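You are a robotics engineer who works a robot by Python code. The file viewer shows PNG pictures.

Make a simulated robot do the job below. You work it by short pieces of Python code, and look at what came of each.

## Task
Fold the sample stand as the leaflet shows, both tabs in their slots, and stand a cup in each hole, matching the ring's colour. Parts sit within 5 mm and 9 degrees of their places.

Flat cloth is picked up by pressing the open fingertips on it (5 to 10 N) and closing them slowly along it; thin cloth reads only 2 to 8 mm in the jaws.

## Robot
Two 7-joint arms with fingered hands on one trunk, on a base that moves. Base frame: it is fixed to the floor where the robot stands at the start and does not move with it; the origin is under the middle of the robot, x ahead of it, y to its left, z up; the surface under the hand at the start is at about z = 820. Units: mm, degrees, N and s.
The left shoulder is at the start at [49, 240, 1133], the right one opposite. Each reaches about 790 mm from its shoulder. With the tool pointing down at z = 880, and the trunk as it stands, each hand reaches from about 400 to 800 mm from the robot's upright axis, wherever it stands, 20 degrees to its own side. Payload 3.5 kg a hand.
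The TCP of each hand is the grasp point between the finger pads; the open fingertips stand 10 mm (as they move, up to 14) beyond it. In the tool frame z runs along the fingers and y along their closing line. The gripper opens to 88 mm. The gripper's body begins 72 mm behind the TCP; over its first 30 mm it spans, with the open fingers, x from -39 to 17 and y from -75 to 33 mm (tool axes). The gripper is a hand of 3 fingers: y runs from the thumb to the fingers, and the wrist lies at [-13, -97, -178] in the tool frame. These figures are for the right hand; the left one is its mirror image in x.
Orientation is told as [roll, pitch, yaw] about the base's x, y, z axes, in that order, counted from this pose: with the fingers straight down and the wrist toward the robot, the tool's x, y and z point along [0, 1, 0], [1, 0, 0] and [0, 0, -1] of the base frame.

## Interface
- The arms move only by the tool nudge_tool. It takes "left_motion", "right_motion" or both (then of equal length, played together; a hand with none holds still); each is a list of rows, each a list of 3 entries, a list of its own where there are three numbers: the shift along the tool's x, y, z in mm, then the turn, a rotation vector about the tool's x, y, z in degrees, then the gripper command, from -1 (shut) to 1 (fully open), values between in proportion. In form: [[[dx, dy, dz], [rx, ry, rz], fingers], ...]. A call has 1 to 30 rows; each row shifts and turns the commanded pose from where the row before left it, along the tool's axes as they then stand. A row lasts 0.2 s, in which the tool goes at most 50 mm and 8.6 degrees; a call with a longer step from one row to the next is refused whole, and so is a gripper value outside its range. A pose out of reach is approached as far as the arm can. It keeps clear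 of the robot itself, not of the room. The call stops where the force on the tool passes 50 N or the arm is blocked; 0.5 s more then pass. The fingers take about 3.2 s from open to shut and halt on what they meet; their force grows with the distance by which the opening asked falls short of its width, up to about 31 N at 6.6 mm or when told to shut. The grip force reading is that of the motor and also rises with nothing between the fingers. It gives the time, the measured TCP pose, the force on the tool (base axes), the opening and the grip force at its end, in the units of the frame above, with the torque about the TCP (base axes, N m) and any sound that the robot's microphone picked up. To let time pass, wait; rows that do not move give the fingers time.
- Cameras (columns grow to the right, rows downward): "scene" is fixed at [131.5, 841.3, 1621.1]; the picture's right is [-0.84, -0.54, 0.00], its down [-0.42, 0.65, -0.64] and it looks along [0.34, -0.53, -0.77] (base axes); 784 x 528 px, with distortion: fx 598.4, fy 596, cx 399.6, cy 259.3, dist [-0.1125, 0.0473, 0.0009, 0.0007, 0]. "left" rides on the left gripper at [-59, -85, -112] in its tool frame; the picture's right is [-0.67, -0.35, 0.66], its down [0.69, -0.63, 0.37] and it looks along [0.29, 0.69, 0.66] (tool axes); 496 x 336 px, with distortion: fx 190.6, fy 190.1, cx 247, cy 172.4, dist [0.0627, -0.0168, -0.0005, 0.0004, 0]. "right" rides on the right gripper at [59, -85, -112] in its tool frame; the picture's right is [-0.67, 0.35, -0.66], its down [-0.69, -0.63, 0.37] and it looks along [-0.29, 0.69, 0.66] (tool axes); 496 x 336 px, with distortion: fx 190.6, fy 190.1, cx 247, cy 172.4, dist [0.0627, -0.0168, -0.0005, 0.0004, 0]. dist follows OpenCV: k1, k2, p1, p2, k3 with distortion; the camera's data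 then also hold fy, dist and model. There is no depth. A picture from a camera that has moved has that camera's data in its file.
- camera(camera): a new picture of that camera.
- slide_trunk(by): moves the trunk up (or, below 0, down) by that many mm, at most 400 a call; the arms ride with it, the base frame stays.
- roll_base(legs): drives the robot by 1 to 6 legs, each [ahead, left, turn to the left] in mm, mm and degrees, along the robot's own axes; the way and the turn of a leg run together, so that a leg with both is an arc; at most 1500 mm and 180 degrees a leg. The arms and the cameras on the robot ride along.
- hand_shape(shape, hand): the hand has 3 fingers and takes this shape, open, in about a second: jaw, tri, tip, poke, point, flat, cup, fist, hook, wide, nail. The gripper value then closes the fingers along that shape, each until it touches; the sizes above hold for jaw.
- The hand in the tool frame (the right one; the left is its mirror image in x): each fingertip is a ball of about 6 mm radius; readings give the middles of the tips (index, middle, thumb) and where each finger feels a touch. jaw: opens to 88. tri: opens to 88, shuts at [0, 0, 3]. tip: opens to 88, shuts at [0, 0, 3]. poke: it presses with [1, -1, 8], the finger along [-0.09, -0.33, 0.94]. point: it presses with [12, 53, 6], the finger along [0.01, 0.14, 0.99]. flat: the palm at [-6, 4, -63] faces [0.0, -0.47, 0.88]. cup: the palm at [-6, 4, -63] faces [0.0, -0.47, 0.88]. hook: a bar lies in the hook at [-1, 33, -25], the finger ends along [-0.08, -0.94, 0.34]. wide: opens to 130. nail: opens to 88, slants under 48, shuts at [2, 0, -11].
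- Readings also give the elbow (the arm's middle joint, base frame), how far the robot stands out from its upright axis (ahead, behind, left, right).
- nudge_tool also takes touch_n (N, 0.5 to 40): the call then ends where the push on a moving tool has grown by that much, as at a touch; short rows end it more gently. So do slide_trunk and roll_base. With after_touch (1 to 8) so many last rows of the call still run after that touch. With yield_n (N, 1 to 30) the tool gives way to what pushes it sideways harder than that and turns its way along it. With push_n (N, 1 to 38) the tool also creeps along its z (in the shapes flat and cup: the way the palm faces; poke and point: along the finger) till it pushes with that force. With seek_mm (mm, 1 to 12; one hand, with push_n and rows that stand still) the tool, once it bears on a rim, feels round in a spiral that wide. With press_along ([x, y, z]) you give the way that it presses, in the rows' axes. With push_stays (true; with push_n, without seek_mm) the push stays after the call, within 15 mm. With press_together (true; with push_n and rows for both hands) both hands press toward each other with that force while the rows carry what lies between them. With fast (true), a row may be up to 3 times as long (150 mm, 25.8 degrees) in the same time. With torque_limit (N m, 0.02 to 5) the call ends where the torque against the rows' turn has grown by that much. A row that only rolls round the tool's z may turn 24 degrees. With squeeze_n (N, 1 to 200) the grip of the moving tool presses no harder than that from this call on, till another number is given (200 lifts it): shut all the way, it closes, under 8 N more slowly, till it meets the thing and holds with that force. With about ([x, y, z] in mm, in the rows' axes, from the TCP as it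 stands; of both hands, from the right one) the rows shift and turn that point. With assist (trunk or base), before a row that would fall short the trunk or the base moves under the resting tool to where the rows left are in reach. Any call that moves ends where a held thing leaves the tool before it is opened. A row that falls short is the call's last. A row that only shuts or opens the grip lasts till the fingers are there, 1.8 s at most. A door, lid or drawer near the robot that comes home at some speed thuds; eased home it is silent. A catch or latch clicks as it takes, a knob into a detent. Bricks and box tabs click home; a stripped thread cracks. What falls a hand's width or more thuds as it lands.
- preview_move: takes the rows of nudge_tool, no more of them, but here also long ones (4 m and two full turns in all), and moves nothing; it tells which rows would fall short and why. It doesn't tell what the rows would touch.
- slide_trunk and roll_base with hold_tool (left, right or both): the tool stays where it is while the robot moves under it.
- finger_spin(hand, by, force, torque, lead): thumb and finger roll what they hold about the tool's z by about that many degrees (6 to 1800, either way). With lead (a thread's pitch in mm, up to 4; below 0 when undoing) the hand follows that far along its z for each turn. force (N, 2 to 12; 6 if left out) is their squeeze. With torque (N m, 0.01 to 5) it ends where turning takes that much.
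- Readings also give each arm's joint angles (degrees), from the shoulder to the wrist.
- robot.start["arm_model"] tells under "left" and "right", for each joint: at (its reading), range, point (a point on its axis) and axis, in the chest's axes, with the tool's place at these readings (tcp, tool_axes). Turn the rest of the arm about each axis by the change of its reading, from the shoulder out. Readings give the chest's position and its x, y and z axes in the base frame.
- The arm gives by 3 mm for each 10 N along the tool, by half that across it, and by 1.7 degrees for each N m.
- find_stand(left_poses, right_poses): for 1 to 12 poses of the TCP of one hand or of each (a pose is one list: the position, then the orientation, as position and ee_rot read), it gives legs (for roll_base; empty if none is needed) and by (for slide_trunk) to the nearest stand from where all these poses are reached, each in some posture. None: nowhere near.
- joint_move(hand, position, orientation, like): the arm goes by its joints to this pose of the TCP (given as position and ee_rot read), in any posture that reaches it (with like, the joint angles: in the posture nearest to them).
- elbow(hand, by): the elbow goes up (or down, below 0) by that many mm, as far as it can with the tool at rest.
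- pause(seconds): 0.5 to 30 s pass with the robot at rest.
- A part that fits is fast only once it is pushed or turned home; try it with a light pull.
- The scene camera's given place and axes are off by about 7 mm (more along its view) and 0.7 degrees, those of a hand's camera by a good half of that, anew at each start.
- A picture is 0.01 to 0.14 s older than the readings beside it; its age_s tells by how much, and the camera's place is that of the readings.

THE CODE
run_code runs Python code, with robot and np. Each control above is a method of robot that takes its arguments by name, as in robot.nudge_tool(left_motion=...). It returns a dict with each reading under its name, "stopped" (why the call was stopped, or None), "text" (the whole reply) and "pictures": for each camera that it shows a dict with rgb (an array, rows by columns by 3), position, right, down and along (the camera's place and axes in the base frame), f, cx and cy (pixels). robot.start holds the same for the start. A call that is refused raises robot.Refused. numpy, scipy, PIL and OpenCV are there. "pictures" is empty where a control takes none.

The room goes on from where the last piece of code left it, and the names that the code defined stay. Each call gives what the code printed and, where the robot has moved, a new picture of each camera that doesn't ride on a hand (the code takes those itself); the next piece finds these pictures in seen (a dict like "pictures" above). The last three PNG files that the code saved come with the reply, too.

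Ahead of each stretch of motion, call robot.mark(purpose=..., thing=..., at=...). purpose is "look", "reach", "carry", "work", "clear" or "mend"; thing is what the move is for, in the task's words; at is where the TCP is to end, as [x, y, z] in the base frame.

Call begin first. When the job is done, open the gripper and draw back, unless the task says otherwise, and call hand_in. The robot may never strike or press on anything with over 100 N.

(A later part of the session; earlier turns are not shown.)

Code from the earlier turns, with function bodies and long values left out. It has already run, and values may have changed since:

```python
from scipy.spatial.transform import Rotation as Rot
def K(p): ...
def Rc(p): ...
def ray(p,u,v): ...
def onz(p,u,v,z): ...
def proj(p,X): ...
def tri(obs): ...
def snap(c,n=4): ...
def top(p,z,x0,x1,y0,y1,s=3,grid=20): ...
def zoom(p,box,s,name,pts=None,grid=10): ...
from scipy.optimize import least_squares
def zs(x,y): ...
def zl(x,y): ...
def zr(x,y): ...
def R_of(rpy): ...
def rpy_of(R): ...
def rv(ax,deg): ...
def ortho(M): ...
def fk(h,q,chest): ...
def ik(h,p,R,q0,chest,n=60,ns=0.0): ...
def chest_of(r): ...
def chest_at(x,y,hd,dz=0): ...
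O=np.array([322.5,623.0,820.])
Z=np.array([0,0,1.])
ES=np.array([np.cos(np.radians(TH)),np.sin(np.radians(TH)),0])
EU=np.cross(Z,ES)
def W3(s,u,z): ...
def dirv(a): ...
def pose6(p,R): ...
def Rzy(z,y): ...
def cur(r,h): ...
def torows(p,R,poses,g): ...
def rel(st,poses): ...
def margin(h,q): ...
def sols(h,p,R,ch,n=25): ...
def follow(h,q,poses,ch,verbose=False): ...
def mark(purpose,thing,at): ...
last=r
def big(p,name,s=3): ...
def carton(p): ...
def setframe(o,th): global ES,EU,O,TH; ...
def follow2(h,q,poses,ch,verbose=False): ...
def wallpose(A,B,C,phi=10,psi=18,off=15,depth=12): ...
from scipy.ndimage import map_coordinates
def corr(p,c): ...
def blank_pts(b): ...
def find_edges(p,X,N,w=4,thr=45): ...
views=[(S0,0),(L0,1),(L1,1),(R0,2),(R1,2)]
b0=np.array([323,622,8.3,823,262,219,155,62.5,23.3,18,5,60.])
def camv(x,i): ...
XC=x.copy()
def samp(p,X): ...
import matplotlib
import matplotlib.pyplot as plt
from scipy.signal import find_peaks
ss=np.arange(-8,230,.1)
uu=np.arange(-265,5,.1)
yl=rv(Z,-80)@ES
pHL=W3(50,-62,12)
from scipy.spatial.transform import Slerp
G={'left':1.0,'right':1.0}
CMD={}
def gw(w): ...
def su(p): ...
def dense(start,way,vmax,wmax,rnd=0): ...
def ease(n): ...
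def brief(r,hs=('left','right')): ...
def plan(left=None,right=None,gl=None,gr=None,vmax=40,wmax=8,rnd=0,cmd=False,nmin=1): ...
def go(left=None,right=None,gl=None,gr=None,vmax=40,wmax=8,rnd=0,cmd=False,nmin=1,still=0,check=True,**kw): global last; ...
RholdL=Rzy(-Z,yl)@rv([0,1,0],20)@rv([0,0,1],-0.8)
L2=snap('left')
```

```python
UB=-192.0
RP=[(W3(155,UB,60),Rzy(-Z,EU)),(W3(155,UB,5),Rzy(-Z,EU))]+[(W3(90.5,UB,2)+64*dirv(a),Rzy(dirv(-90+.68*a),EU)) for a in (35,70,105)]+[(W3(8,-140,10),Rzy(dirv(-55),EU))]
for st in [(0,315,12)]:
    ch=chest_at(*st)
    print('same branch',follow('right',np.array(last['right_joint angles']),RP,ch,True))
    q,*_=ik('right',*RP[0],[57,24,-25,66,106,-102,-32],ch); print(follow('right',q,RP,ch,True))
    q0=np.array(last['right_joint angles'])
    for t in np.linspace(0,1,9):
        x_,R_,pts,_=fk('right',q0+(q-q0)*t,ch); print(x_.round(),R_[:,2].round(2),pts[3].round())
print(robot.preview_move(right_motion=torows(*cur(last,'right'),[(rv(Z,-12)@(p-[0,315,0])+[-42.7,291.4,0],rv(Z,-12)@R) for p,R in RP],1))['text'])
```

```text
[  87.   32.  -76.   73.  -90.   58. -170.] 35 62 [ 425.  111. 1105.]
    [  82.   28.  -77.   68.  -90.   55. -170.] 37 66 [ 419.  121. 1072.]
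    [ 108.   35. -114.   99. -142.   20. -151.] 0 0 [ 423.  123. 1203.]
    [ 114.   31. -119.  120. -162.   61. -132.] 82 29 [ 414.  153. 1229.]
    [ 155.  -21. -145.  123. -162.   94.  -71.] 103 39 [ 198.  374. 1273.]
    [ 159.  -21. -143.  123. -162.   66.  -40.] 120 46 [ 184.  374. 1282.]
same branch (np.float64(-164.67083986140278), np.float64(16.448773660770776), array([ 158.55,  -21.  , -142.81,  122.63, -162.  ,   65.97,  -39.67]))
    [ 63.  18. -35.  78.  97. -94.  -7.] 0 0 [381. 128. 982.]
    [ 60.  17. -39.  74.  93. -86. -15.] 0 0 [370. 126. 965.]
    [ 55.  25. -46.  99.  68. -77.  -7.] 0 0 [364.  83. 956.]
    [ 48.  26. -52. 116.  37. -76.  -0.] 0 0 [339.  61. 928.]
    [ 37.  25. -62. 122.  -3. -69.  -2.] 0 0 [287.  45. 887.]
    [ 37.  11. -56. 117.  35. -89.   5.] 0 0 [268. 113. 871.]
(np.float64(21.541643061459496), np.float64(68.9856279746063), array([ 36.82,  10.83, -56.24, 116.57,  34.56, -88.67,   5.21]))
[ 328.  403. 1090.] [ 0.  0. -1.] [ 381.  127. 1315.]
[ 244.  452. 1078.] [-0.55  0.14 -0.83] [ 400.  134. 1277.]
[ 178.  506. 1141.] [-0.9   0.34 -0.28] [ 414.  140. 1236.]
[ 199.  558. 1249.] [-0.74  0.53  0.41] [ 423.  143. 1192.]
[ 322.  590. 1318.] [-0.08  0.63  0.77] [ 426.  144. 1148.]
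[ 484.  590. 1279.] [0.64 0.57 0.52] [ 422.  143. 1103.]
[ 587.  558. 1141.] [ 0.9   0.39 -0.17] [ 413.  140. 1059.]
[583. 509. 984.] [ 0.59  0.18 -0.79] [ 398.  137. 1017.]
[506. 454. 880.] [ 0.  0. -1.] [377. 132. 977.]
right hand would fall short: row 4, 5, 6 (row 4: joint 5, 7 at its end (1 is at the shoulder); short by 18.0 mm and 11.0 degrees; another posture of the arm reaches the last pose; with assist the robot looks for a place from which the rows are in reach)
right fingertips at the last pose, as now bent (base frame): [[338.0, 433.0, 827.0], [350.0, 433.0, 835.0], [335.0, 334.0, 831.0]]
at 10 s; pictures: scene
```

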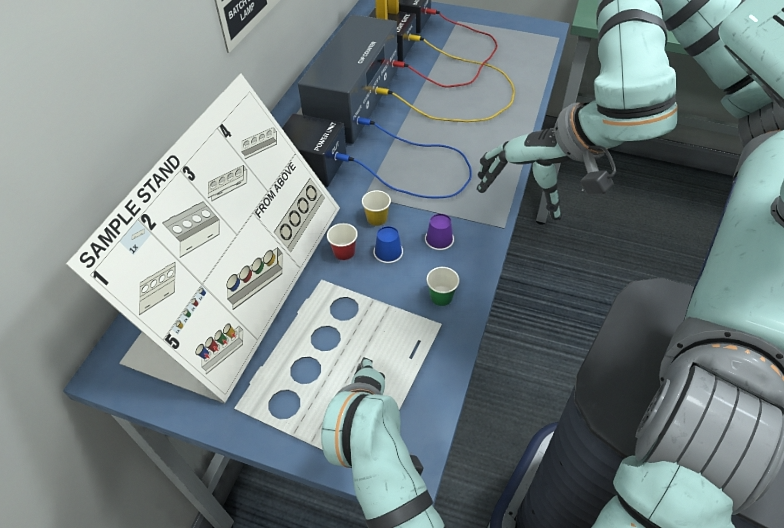

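```python
mark('reach','sample stand',W3(155,UB,4))
last=robot.roll_base(legs=[[46,18,12]],hold_tool='left'); brief(last); print(last['robot x, y, heading'])
ch=chest_of(last)
pj=np.array([430,410,1000.]); Rj=Rzy(-Z,EU)
q,e1,e2,pts=ik('right',pj,Rj,[75,30,-45,100,110,-100,0],ch); print(q,e1,pts[3])
try:
    last=robot.joint_move(hand='right',position=[float(v) for v in pj],orientation=[float(v) for v in rpy_of(Rj)],like=[float(v) for v in q]); brief(last)
except robot.Refused as e: print('refused',e)
R2=snap('right'); big(R2,'a.png')
```

```text
left suz [ 48.8 -60.6  38.6] rot [20.2, -0.3, -71.5] Fsuz [-0.2  0.8 -0.1] T [0.02, -0.01, 0.02] w 87.7 gf 0.1 q [ 23.  44. -15. 126.  89. -90. -18.] tips [[-4.6, 47.8, 2.0], [8.9, 49.6, 3.3], [0.3, -49.6, 1.8]]
right suz [ -28.7 -221.   267. ] rot [-0.1, 0.1, 12.0] Fsuz [-0.   0.5  0.1] T [0.02, 0.0, 0.01] w 87.9 gf 0.2 q [ 126.   39.  -74.  128. -132.  115. -102.] tips [[6.2, 48.9, 2.2], [-8.9, 50.1, 2.9], [0.2, -50.4, 1.2]]
t 12.2 carton gap 97 stopped None
  > stops so far: 1
[-6.1, 310.6, 11.7]
[ 73.13  36.2  -41.74 105.13 112.9  -94.86  18.01] 0.036261040076084564 [ 411.     57.55 1059.94]
left suz [ 49.3 -61.1  38.6] rot [20.2, -0.3, -71.5] Fsuz [ 0.4 -0.1 -0.3] T [0.01, 0.02, 0.0] w 87.7 gf 0.1 q [ 23.  44. -15. 126.  89. -90. -18.] tips [[-4.6, 47.8, 2.0], [8.9, 49.6, 3.3], [0.3, -49.6, 1.8]]
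right suz [  73.3 -226.   179.2] rot [0.1, 0.0, 97.7] Fsuz [-0.6  0.4  0.3] T [-0.03, -0.01, 0.01] w 88.0 gf 0.1 q [ 74.  38. -43. 106. 113. -92.  18.] tips [[6.2, 48.9, 2.2], [-8.9, 50.1, 2.9], [0.2, -50.4, 1.2]]
t 17.1 carton gap 98 stopped None
  > stops so far: 1
at 17 s; pictures: scene, a.png
```

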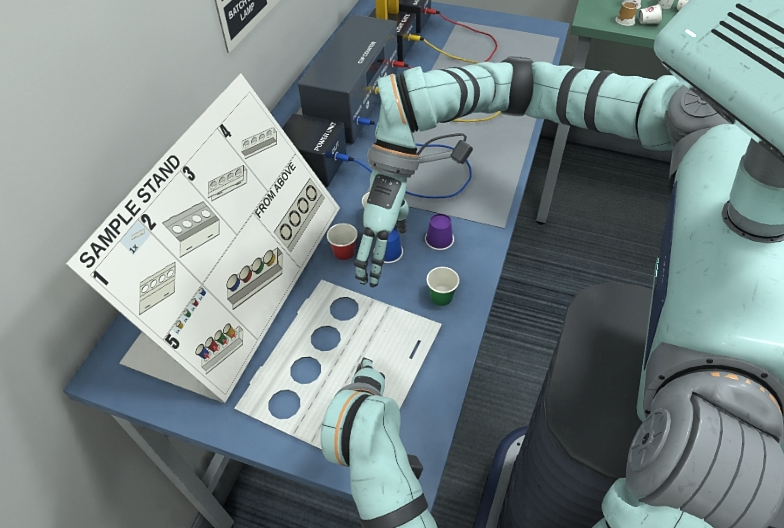

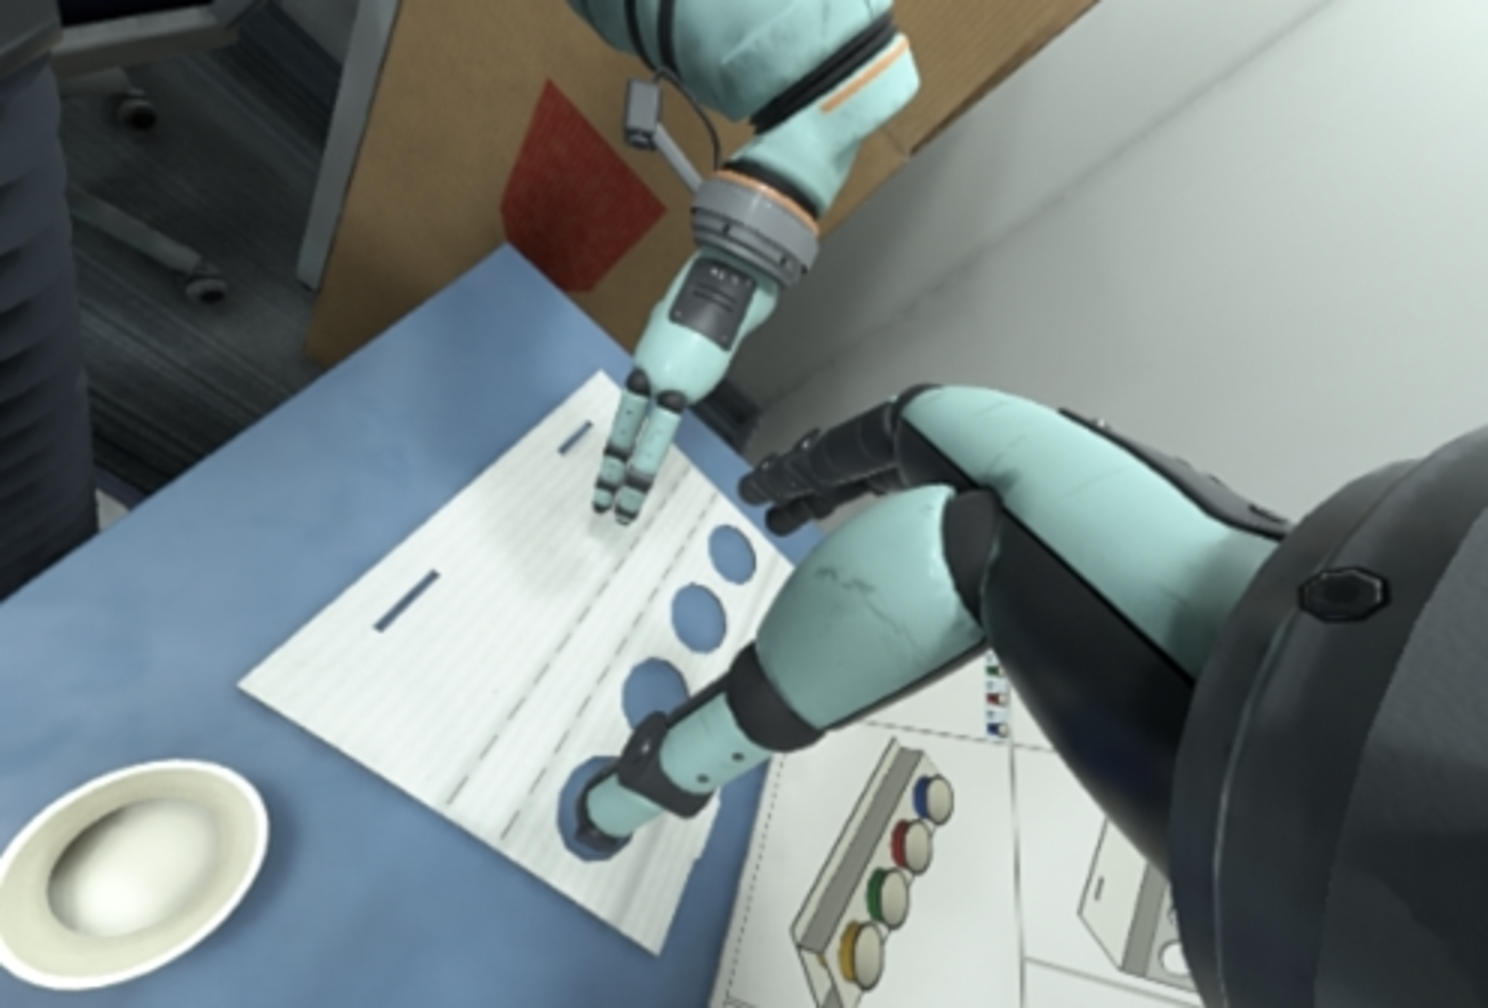

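```python
def bundle(x,ws=(6,3,2,1.5),zprior=3):
    x=np.r_[x,np.zeros(33+6*len(views)-len(x))]
    for w in ws:
        X,N=blank_pts(x[:12]); E=[find_edges(camv(x,i),X,N,w,30) for i in range(len(views))]
        def res(x):
            X,N=blank_pts(x[:12]); out=[]
            for i,(e,n,ok) in enumerate(E): out.append((np.sum((proj(camv(x,i),X)-e)*n,1)+x[18+7*views[i][1]])[ok]/.4)
            out.append((x[:12]-b0)/[50,50,10,zprior,20,20,20,5,5,1,1,1]); out.append(x[12:33]/np.r_[.5,.5,.5,5,5,8,.3,[.3,.3,.3,2.5,2.5,4,.3]*2]); out.append(x[33:]/np.tile([.08,.08,.08,.5,.5,.5],len(views)))
            return np.concatenate(out)
        s=least_squares(res,x,loss='cauchy' if w<3 else 'soft_l1',f_scale=1.5); x=s.x; print(w,[int(e[2].sum()) for e in E],np.median(np.abs(s.fun))*.4)
    print(x[:12]); print(x[12:33].reshape(3,7)); print(x[33:].reshape(-1,6)); return x
views+= [(L2,1),(R2,2)]
XC=bundle(XC)
setframe((XC[0],XC[1],820),XC[2])
last=robot.hand_shape(shape='nail',hand='right'); brief(last,['right'])
go(right=[(W3(155,UB,28),Rzy(-Z,EU))],gr=gw(30),vmax=25)
R3=snap('right'); big(R3,'a.png'); L3=snap('left'); big(L3,'b.png')
```

```text
6 [157, 129, 157, 19, 147, 93, 140] 0.06882559254099271
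3 [157, 120, 157, 19, 147, 85, 137] 0.0659421876199855
2 [157, 115, 157, 19, 147, 82, 135] 0.05690370599798962
1.5 [157, 115, 157, 19, 147, 80, 132] 0.06372146733214053
[325.62 622.64   7.82 823.98 260.39 218.65 155.23  62.    23.2   18.     5.    60.  ]
[[-0.08  0.18 -0.64  3.26  0.01  4.01 -0.07]
 [ 0.34 -0.12  0.07 -1.74  1.7   4.98  0.06]
 [ 0.15 -0.31 -0.1   4.24  3.03 -0.35  0.01]]
[[-0.    0.   -0.01  0.03  0.    0.01]
 [-0.01  0.    0.03  0.02 -0.02  0.12]
 [ 0.01  0.   -0.02 -0.07  0.16 -0.01]
 [ 0.    0.03  0.02 -0.12  0.05 -0.08]
 [-0.03 -0.03  0.01  0.43 -0.13 -0.05]
 [ 0.02 -0.01 -0.   -0.01 -0.07 -0.06]
 [ 0.04 -0.02 -0.04 -0.14  0.15  0.13]]
right suz [  73.8 -225.2  179.2] rot [0.1, 0.0, 97.7] Fsuz [0.4 0.2 0.3] T [0.02, 0.01, 0.0] w 87.8 gf 0.0 q [ 74.  38. -43. 106. 113. -92.  18.] tips [[0.0, 48.7, 1.9], [-6.9, -2.7, -38.2], [0.2, -50.4, 1.2]]
t 18.0 carton gap 98 stopped None
  > stops so far: 1
left suz [ 49.7 -60.   38.5] rot [20.2, -0.3, -71.5] Fsuz [-0.9  0.3 -0.3] T [0.01, -0.01, 0.0] w 87.7 gf 0.1 q [ 23.  44. -15. 126.  89. -90. -18.] tips [[-4.6, 47.8, 2.0], [8.9, 49.6, 3.3], [0.3, -49.6, 1.8]]
right suz [ 156.1 -191.6   28.5] rot [0.2, 0.0, 97.8] Fsuz [-0.6  0.6 -0.3] T [0.02, -0.05, -0.01] w 29.2 gf 0.1 q [ 65.  22. -46.  76.  99. -82. -12.] tips [[1.2, 21.0, -11.1], [-7.4, -2.6, -39.6], [0.6, -21.1, -11.0]]
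t 20.2 carton gap 98 stopped None
  > right joints allow a turn about the tool's z of: [140.0, -50.0]
  > stops so far: 1
at 20 s; pictures: scene, a.png, b.png
```

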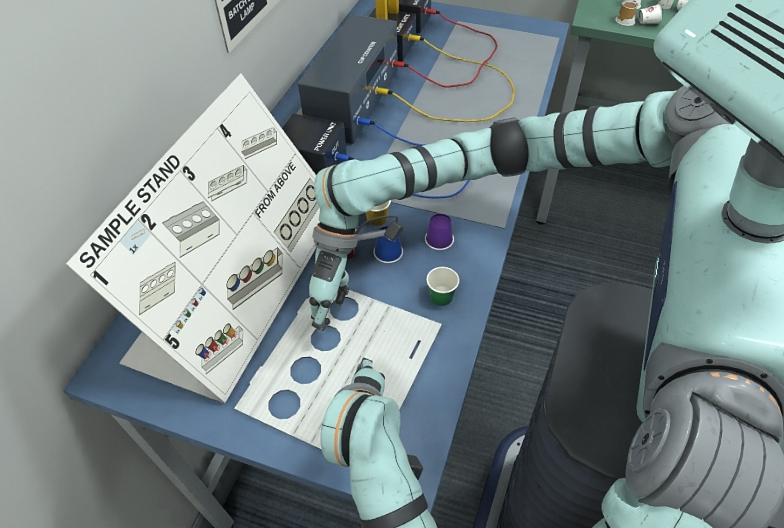

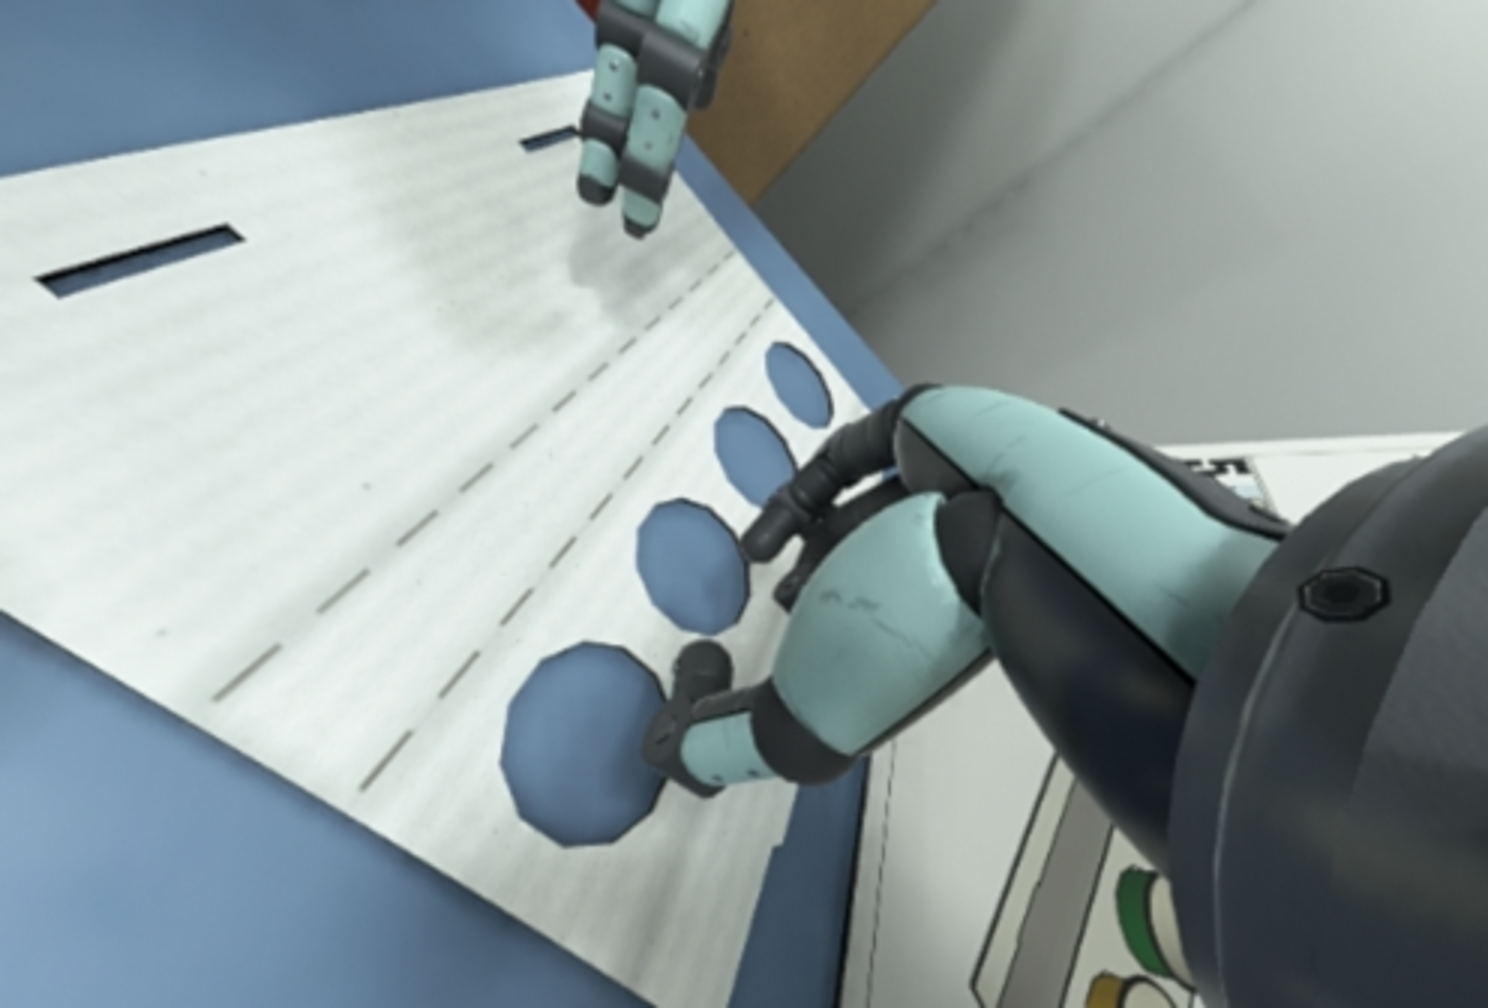

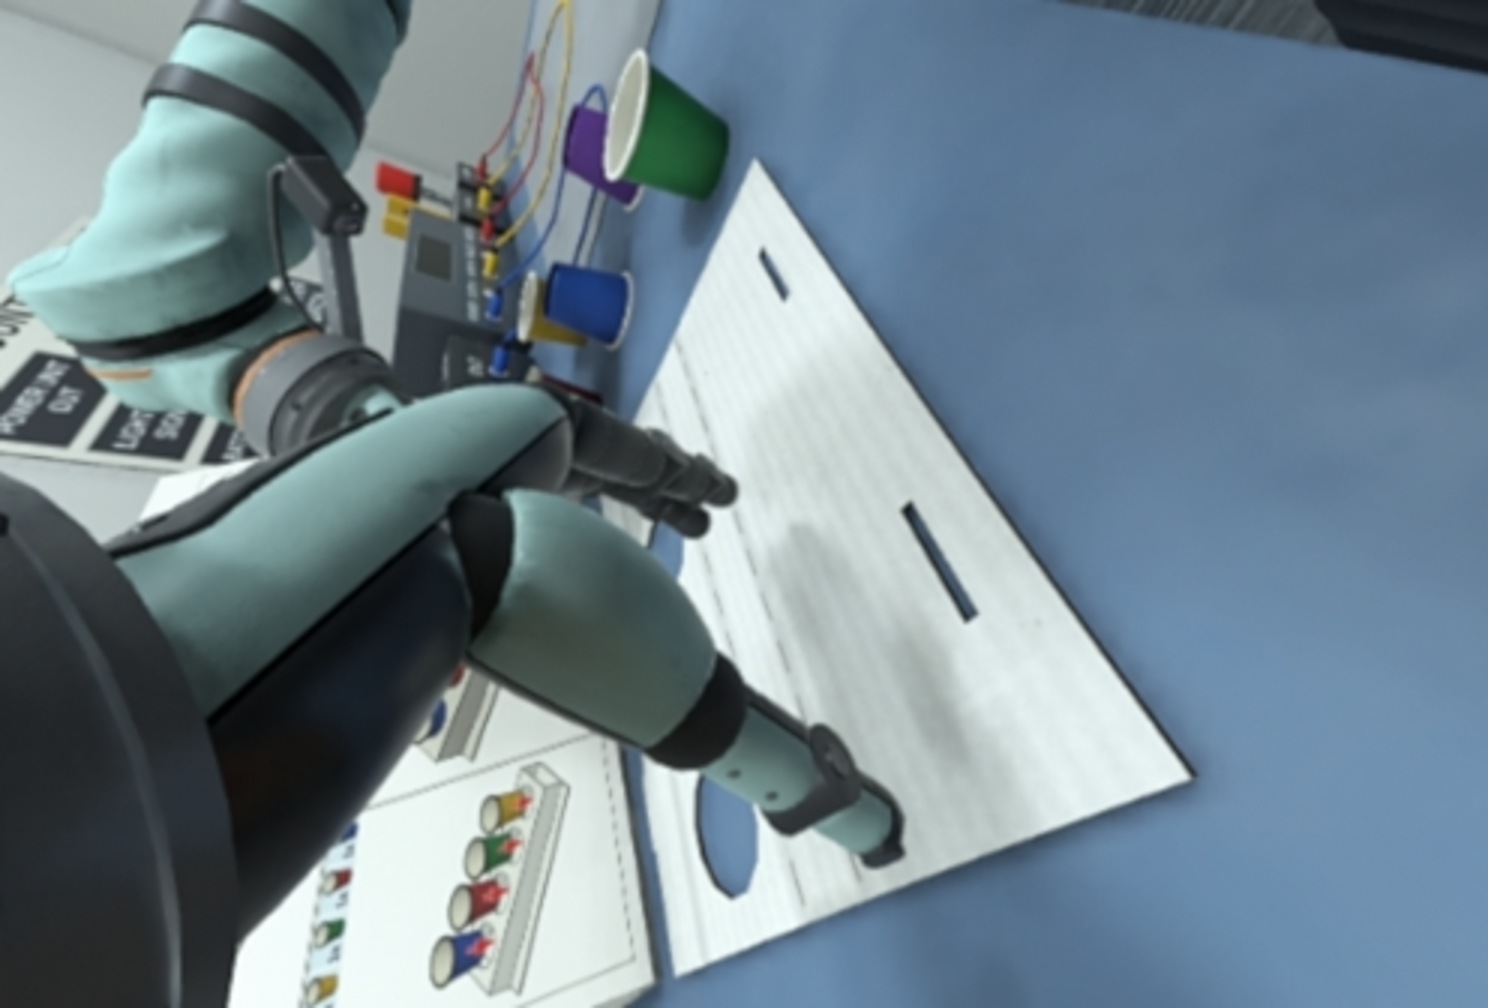

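```python
views+=[(R3,2)]
XC=bundle(XC,ws=(4,2,1.5)); setframe((XC[0],XC[1],820),XC[2])
def cam(p,k): 
    k={'scene':0,'left':1,'right':2}[k]; return corr(p,XC[12+7*k:18+7*k])
def look(k,n=3): return cam(snap(k,n),k)
def tips(r,h): p,R=cur(r,h); return p+np.array(r[h+'_fingertips'])@R.T
zoom(cam(R3,'right'),(150,140,320,290),7,'a.png',pts=tips(last,'right'))
mark('work','sample stand base panel',W3(50,-60,9))
go(left=[(W3(50,-60,2),RholdL@rv([0,0,1],-1.5))],vmax=4,touch_n=8)
print(su(tips(last,'left')))
mark('reach','sample stand hole panel',W3(156,UB,-4))
go(right=[(W3(156,UB,-9),Rzy(-Z,EU))],vmax=4,touch_n=2.5)
print(su(tips(last,'right')))
R4=look('right'); zoom(R4,(150,140,320,290),7,'b.png',pts=tips(last,'right'))
```

```text
4 [157, 125, 157, 19, 147, 85, 139, 123] 0.06861597554353266
2 [157, 115, 157, 18, 147, 81, 135, 122] 0.057008379103163524
1.5 [157, 115, 157, 19, 147, 81, 132, 122] 0.053158281490387704
[325.74 622.59   7.81 823.81 260.25 218.51 155.18  62.01  23.26  18.     5.    60.  ]
[[-0.08  0.18 -0.64  3.34  0.05  4.14 -0.04]
 [ 0.34 -0.12  0.06 -1.67  1.73  5.19  0.09]
 [ 0.16 -0.38 -0.08  3.43  2.96 -0.46  0.05]]
[[-0.    0.   -0.01  0.03  0.    0.01]
 [-0.01  0.    0.03  0.02 -0.02  0.1 ]
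 [ 0.01  0.   -0.02 -0.08  0.14 -0.01]
 [-0.    0.03  0.01 -0.1  -0.   -0.1 ]
 [-0.03 -0.01  0.    0.74 -0.11 -0.11]
 [ 0.02 -0.01  0.    0.01 -0.06 -0.04]
 [ 0.05 -0.03 -0.02  0.02  0.23  0.35]
 [ 0.   -0.01  0.   -0.24 -0.03 -0.09]]
left suz [ 49.6 -60.5  10.3] rot [19.9, -0.8, -70.2] Fsuz [ 1.2 -0.7  3.1] T [-0.07, -0.03, -0.02] w 80.5 gf 0.0 q [ 19.  42. -16. 123.  84. -86. -22.] tips [[-5.7, 50.6, 2.0], [8.9, 49.6, 3.3], [0.1, -51.1, 0.3]]
right suz [ 155.9 -191.9   28.9] rot [0.1, 0.0, 97.7] Fsuz [-0.2  0.3  0.6] T [0.02, 0.0, -0.01] w 29.2 gf 0.0 q [ 65.  22. -46.  76.  99. -82. -12.] tips [[1.2, 21.0, -11.1], [-7.4, -2.6, -39.6], [0.6, -21.1, -11.0]]
t 22.9 carton gap 103 stopped stopped in row 11 (left hand): the force on the tool changed by as much as was asked; the commanded pose now lies on the row's line, as far along as the tool got
  > left_touch: [[-7.9, 52.8, 5.6], -, [-1.9, -51.6, 6.1]]
  > left joints allow a turn about the tool's z of: [230.0, -90.0]
  > stops so far: 1
  > stopped in row 11 (left hand): the force on the tool changed by as much as was asked; the commanded pose now lies on the row's line, as far along as the tool got
[[  55.54 -111.01    7.19]
 [  69.18 -107.04   10.92]
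 [  39.17  -10.48    9.34]]
left suz [ 49.9 -63.1  13.3] rot [19.9, -1.9, -70.2] Fsuz [ 0.3 -1.5  4.7] T [-0.21, -0.07, 0.01] w 80.7 gf 0.1 q [ 19.  42. -15. 123.  85. -85. -22.] tips [[-5.6, 39.7, 4.4], [8.9, 49.6, 3.3], [-0.5, -50.1, 0.5]]
right suz [ 154.9 -191.5   -4.7] rot [0.1, -0.1, 97.7] Fsuz [0.6 0.3 1.1] T [0.05, 0.04, 0.0] w 29.7 gf 0.1 q [ 63.  20. -46.  72.  96. -78. -16.] tips [[1.2, 21.0, -11.1], [-7.4, -2.6, -39.6], [0.6, -21.1, -11.0]]
t 26.0 carton gap 105 stopped stopped in row 12 (right hand): the force on the tool changed by as much as was asked; the commanded pose now lies on the row's line, as far along as the tool got
  > left_touch: [[-8.3, 43.6, 10.5], -, -]
  > right_touch: [[4.5, 18.2, -4.4], -, -]
  > right joints allow a turn about the tool's z of: [130.0, -50.0]
  > stops so far: 1
  > stopped in row 12 (right hand): the force on the tool changed by as much as was asked; the commanded pose now lies on the row's line, as far along as the tool got
[[ 153.73 -170.53    6.44]
 [ 162.33 -194.2    34.88]
 [ 154.24 -212.63    6.26]]
at 27 s; pictures: scene, a.png, b.png
```

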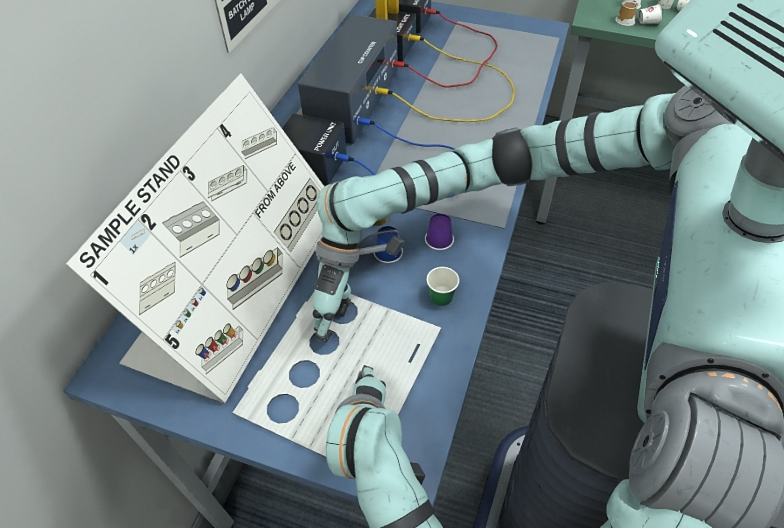

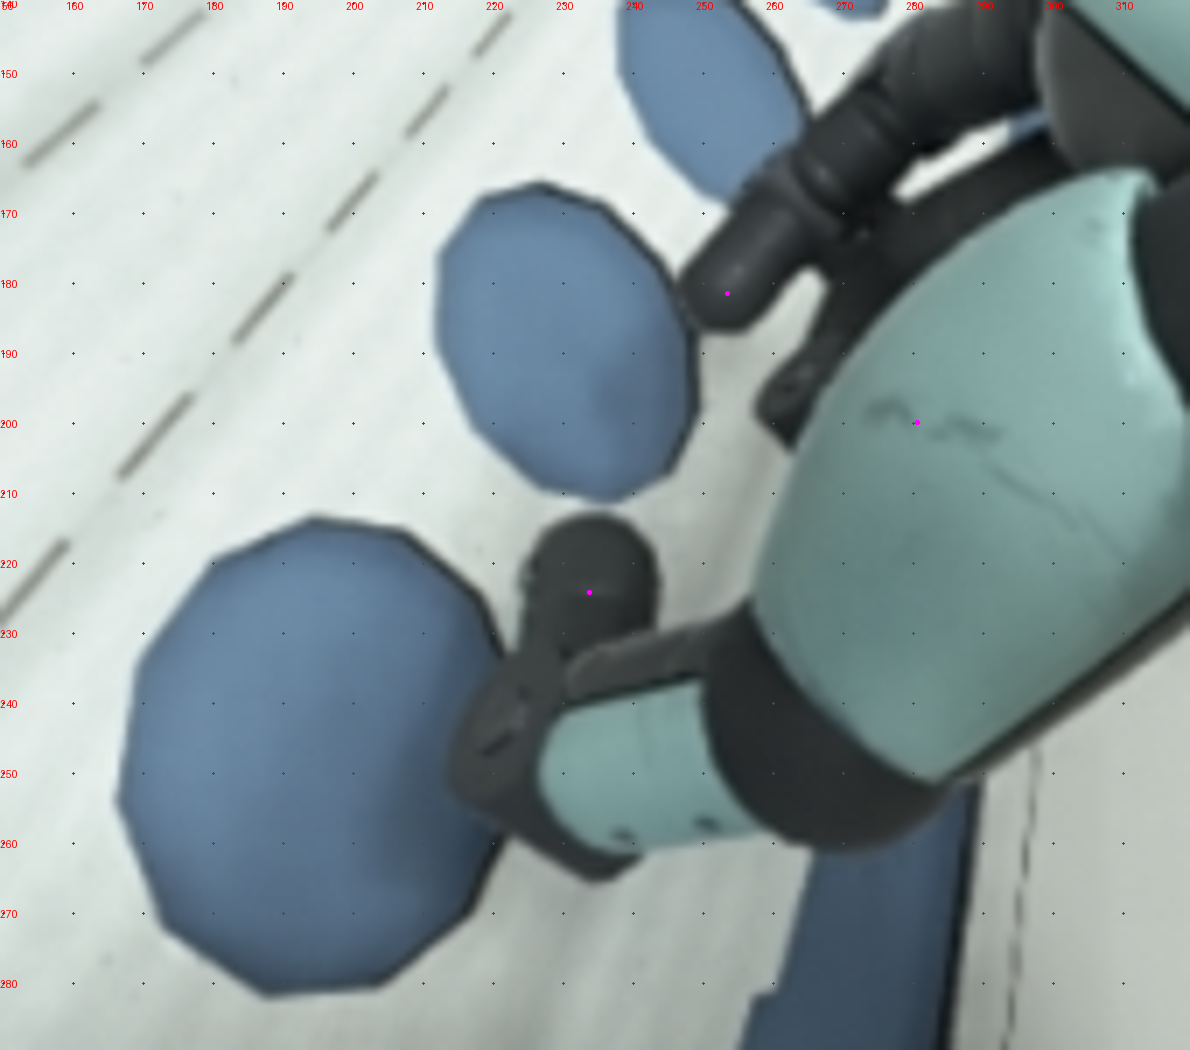

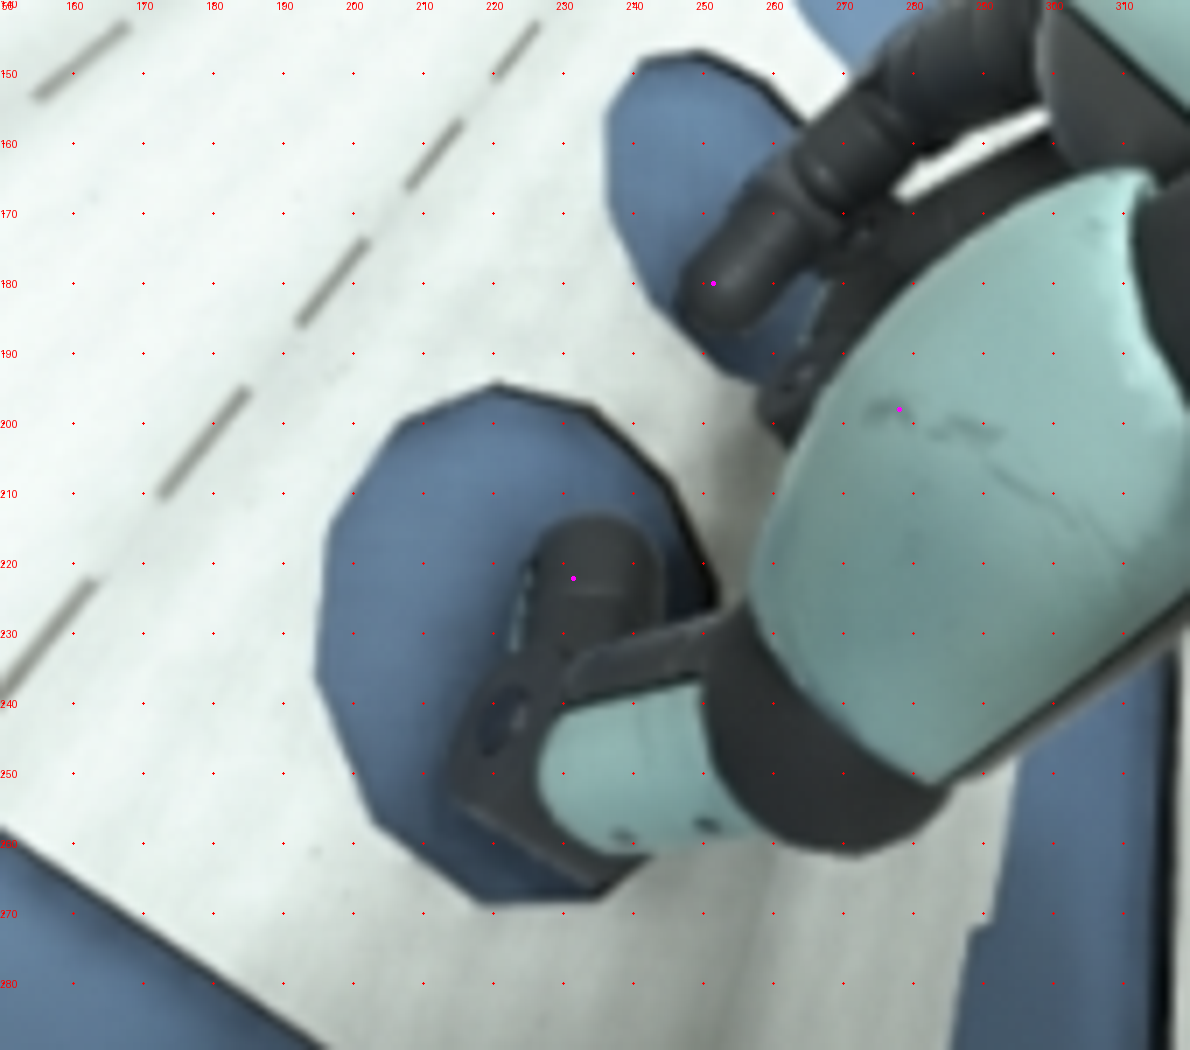

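```python
def fitflat(ps,b,ws=(9,5,3,2)):
    b=b.copy()
    for w in ws:
        X,N=blank_pts(b); E=[find_edges(p,X,N,w,30) for p in ps]
        def res(v):
            X,N=blank_pts(np.r_[v,b[3:]]); return np.concatenate([np.sum((proj(p,X)-e)*n,1)[ok] for p,(e,n,ok) in zip(ps,E)])
        s=least_squares(res,b[:3],loss='soft_l1',f_scale=.5); b[:3]=s.x
    print(b[:3],np.median(np.abs(s.fun)),len(s.fun)); return b
S4=look('scene')
b=fitflat([S4],XC[:12]); b=fitflat([S4,R4,look('left')],b,(3,2))
print(su([b[0],b[1],820]))
last=robot.pause(seconds=0.5); brief(last)
```

```text
[323.41 628.98   7.77] 0.09603629355760736 132
[323.92 628.58   7.85] 0.29884423544024763 316
[-1.    6.18  0.  ]
left suz [ 49.6 -62.5  13.1] rot [19.9, -1.8, -70.3] Fsuz [-1.3 -0.8  4. ] T [-0.17, -0.07, -0.04] w 80.9 gf 0.1 q [ 19.  42. -15. 123.  85. -86. -22.] tips [[-5.1, 40.1, 4.8], [8.9, 49.6, 3.3], [-0.5, -50.1, 0.5]]
right suz [ 154.8 -191.3   -4.5] rot [0.1, 0.0, 97.7] Fsuz [-0.6  0.5  0. ] T [-0.02, 0.0, -0.03] w 29.2 gf 0.0 q [ 63.  20. -46.  72.  96. -78. -16.] tips [[1.3, 20.0, -9.5], [-7.4, -2.6, -39.6], [0.9, -21.4, -11.0]]
t 30.5 carton gap 105 stopped None
  > left_mean force: [-0.74, -0.7, 3.99]
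  > left_touch: [[-7.9, 45.7, 9.1], -, -]
  > right_mean force: [0.14, 0.12, 0.72]
  > right_touch: [[4.3, 18.2, -3.6], -, -]
  > stops so far: 1
at 31 s; pictures: scene
```

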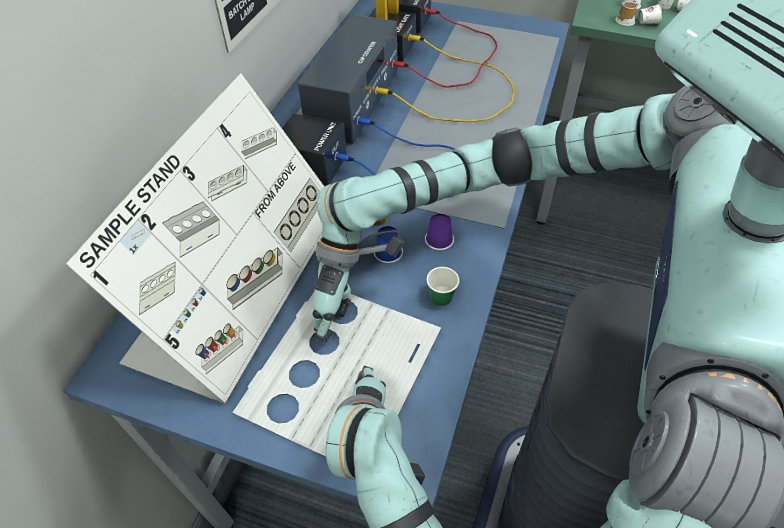

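```python
def mv(h,ds=0,du=0,dz=0,rot=None):
    p,R=cur(last,h); return (p+ds*ES+du*EU+dz*Z,R if rot is None else rot@R)
mark('work','sample stand base panel',mv('left',dz=-4)[0])
go(left=[mv('left',dz=-4.5)],gl=gw(80.9),vmax=2,still=3)
print(su(tips(last,'left')))
b=fitflat([look('scene')],b); print(su([b[0],b[1],820]))
```

```text
left suz [ 50.  -62.3  11. ] rot [20.0, -1.4, -70.1] Fsuz [-2.  -0.9 10.9] T [0.05, 0.04, 0.09] w 80.8 gf 1.6 q [ 19.  42. -16. 123.  84. -85. -22.] tips [[-4.5, 43.4, 4.7], [9.3, 46.7, 3.3], [0.8, -44.9, 2.5]]
right suz [ 154.5 -191.6   -4.4] rot [0.1, 0.0, 97.7] Fsuz [ 0.4 -0.8  0.2] T [0.03, -0.01, 0.02] w 30.1 gf 0.1 q [ 63.  20. -46.  72.  96. -78. -16.] tips [[0.7, 20.9, -10.7], [-7.4, -2.6, -39.6], [1.3, -21.0, -11.8]]
t 32.6 carton gap 105 stopped None
  > left_mean force: [-2.16, 0.92, 11.86]
  > left_touch: [[-5.8, 44.9, 9.0], -, [-0.6, -49.2, 7.4]]
  > right_mean force: [0.02, -0.03, 0.04]
  > left joints allow a turn about the tool's z of: [280.0, -90.0]
  > stops so far: 1
[[  56.51 -105.38    6.11]
 [  69.38 -105.84   12.22]
 [  42.14  -18.08    7.83]]
[323.57 629.32   7.75] 0.09317567144699856 133
[-1.24  6.96  0.  ]
at 33 s; pictures: scene
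```

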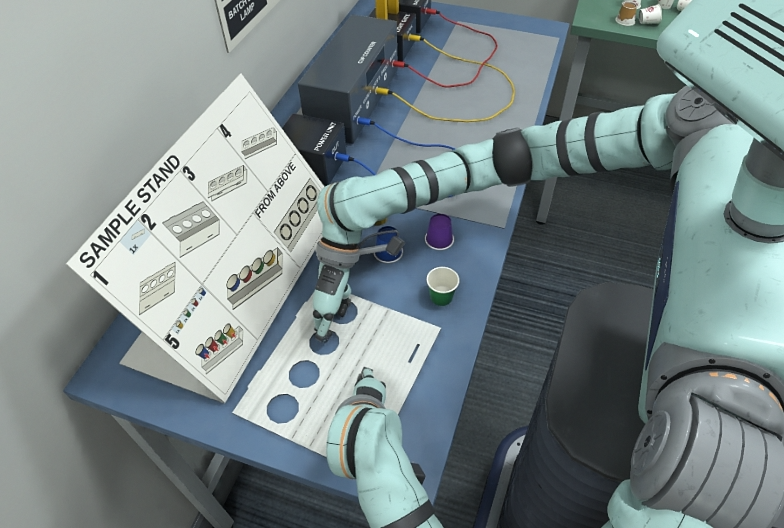

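```python
setframe((323.6,629.2,820),7.77)
mark('reach','sample stand hole panel',W3(156.3,UB,-5))
go(right=[(W3(156.3,UB,-4.4),Rzy(-Z,EU))],vmax=4)
ZR=lambda g:[[0,0,0],[0,0,0],float(g)]
last=robot.nudge_tool(right_motion=[ZR(G['right'])]*3+[ZR(-1)]*4,push_n=3,squeeze_n=6); G['right']=-1; brief(last)
print(su(tips(last,'right')))
R5=look('right'); zoom(R5,(150,140,320,290),7,'b.png',pts=tips(last,'right'))
```

```text
left suz [ 51.3 -69.4  10.9] rot [19.9, -1.6, -70.2] Fsuz [-1.6 -0.5 10.2] T [0.02, 0.06, 0.06] w 80.7 gf 0.3 q [ 19.  42. -16. 123.  84. -85. -22.] tips [[-3.8, 41.7, 4.3], [9.3, 46.7, 3.3], [0.8, -44.9, 2.5]]
right suz [ 156.9 -191.4   -3.9] rot [0.1, 0.0, 97.7] Fsuz [-0.2 -0.2  0.5] T [0.01, -0.02, -0.01] w 30.1 gf 0.0 q [ 63.  19. -46.  71.  96. -78. -16.] tips [[0.7, 20.9, -10.7], [-7.4, -2.6, -39.6], [1.3, -21.0, -11.8]]
t 33.3 carton gap 105 stopped None
  > left_touch: [[-6.0, 45.4, 7.8], -, [-0.9, -51.4, 7.2]]
  > right_touch: [[4.0, 19.4, -3.9], -, -]
  > right joints allow a turn about the tool's z of: [130.0, -50.0]
  > stops so far: 1
left suz [ 51.1 -69.   11. ] rot [20.1, -1.4, -70.2] Fsuz [-1.7 -0.6 11.7] T [0.01, 0.06, 0.04] w 80.2 gf 0.8 q [ 19.  42. -16. 123.  84. -86. -22.] tips [[-3.9, 43.6, 4.4], [9.3, 46.7, 3.3], [0.8, -44.9, 2.5]]
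right suz [ 156.2 -192.9   -4.5] rot [0.1, 0.0, 97.7] Fsuz [0.8 2.  2.6] T [-0.01, 0.0, -0.01] w 12.4 gf 5.7 q [ 63.  19. -46.  71.  96. -78. -17.] tips [[3.3, 11.2, -11.5], [-6.7, -3.0, -46.4], [2.1, -12.6, -12.1]]
t 36.1 carton gap 105 stopped None
  > left_mean force: [-1.35, -0.89, 10.92]
  > left_touch: [[-6.5, 45.9, 7.9], -, [-0.6, -49.1, 7.5]]
  > right_mean force: [0.45, 0.64, 2.77]
  > right_touch: [[1.5, 7.4, -6.3], -, [0.6, -8.0, -6.5]]
  > right joints allow a turn about the tool's z of: [130.0, -50.0]
  > stops so far: 1
[[ 152.89 -181.68    7.01]
 [ 162.93 -195.89   41.89]
 [ 154.06 -205.48    7.6 ]]
at 36 s; pictures: scene, b.png
```

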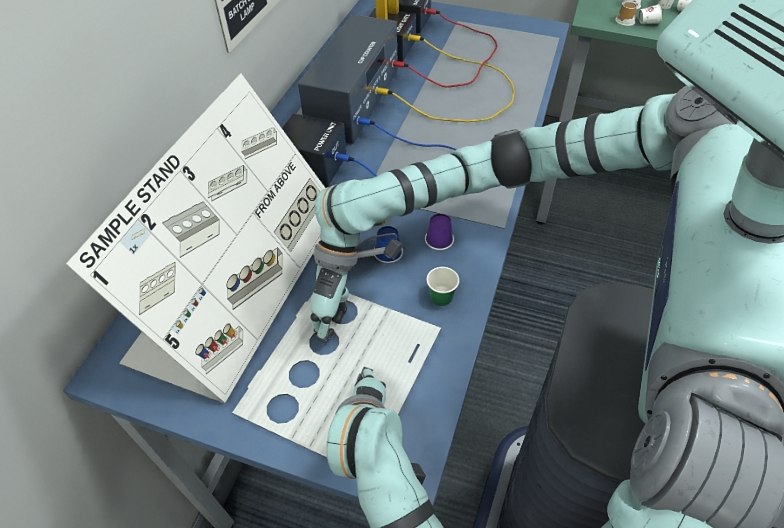

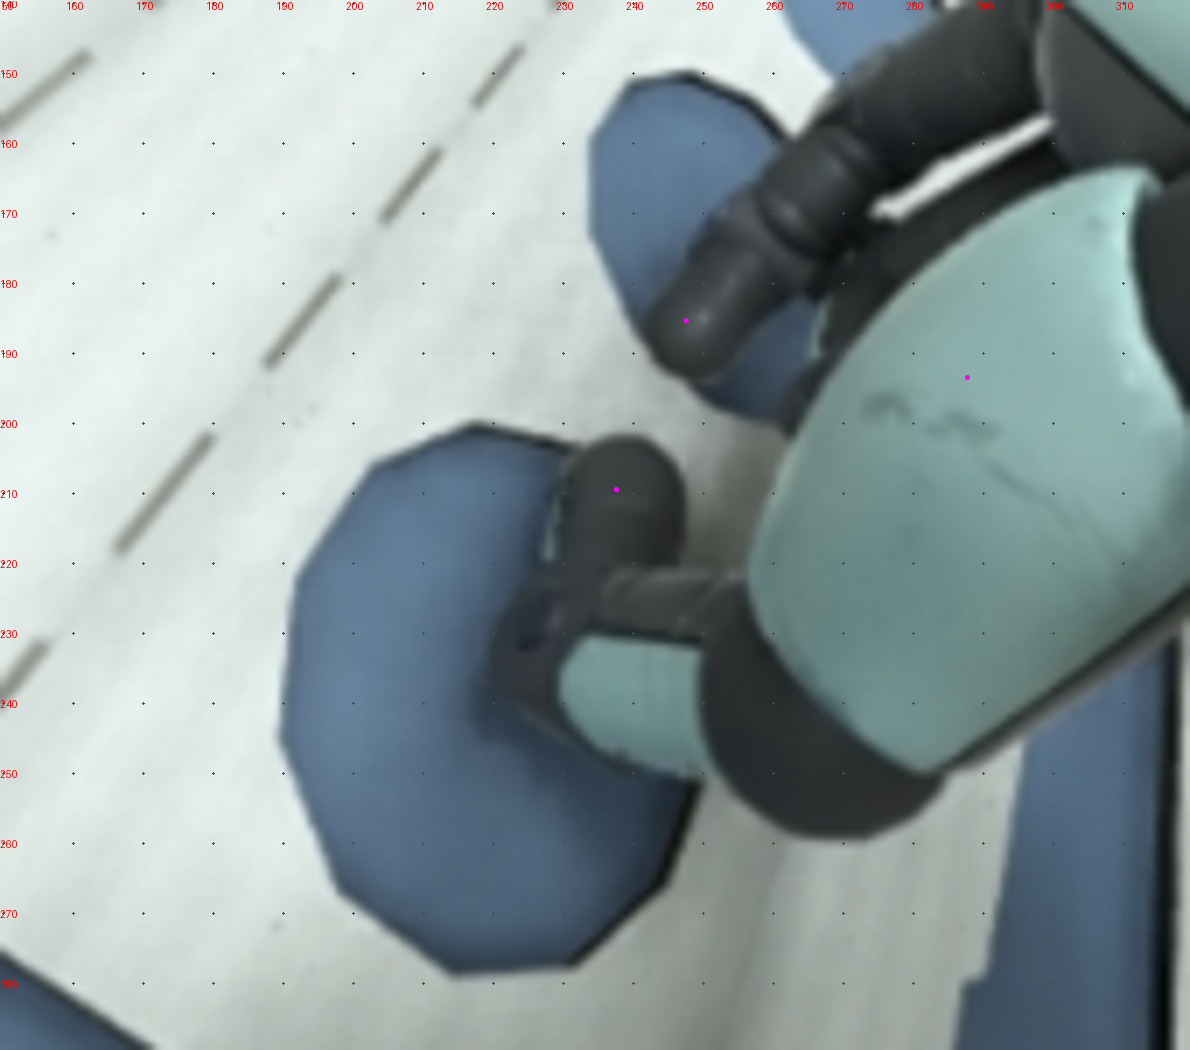

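```python
p0,R0h=cur(last,'right'); loc=np.array([1,-.3,-6.4]); pin0=p0+R0h@loc; HA=W3(90.5,0,2.0)
def liftpose(a,k=0.7):
    pin=HA+rv(-EU,a)@(pin0-HA); R=rv(-EU,k*a)@R0h
    return pin-R@loc,R
print(su(liftpose(90)[0]),liftpose(90)[1][:,2])
mark('work','sample stand back wall',liftpose(105)[0])
go(right=[liftpose(a) for a in (5,10,15,20,25)],vmax=6,squeeze_n=8,still=2)
R5=look('right'); big(R5,'a.png'); L5=look('left'); big(L5,'b.png')
```

```text
[  96.75 -192.88   64.64] [ 0.88  0.12 -0.46]
left suz [ 51.3 -69.1  11. ] rot [20.1, -1.4, -70.2] Fsuz [-1.6  0.  10.1] T [-0.01, 0.04, 0.03] w 80.5 gf 0.3 q [ 19.  42. -16. 123.  84. -86. -22.] tips [[-3.9, 43.6, 4.4], [9.3, 46.7, 3.3], [1.2, -45.7, 3.2]]
right suz [ 152.8 -192.1   22.9] rot [-17.9, -0.2, 97.7] Fsuz [ 0.2  0.3 -2.9] T [-0.01, 0.0, 0.02] w 9.7 gf 8.5 q [ 59.  24. -49.  90.  75. -73.  -9.] tips [[2.0, 11.0, -10.3], [-6.9, -2.3, -49.0], [2.0, -13.7, -10.8]]
t 38.0 carton gap 105 stopped None
  > left_mean force: [-1.64, -0.11, 10.93]
  > left_touch: [[-5.7, 46.3, 9.1], -, [-1.2, -50.8, 6.7]]
  > right_mean force: [-0.3, 0.7, -1.63]
  > right_touch: [[-1.3, 7.1, -4.9], -, [-0.6, -9.5, -4.8]]
  > right joints allow a turn about the tool's z of: [100.0, -220.0]
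  > stops so far: 1
at 38 s; pictures: scene, a.png, b.png
```

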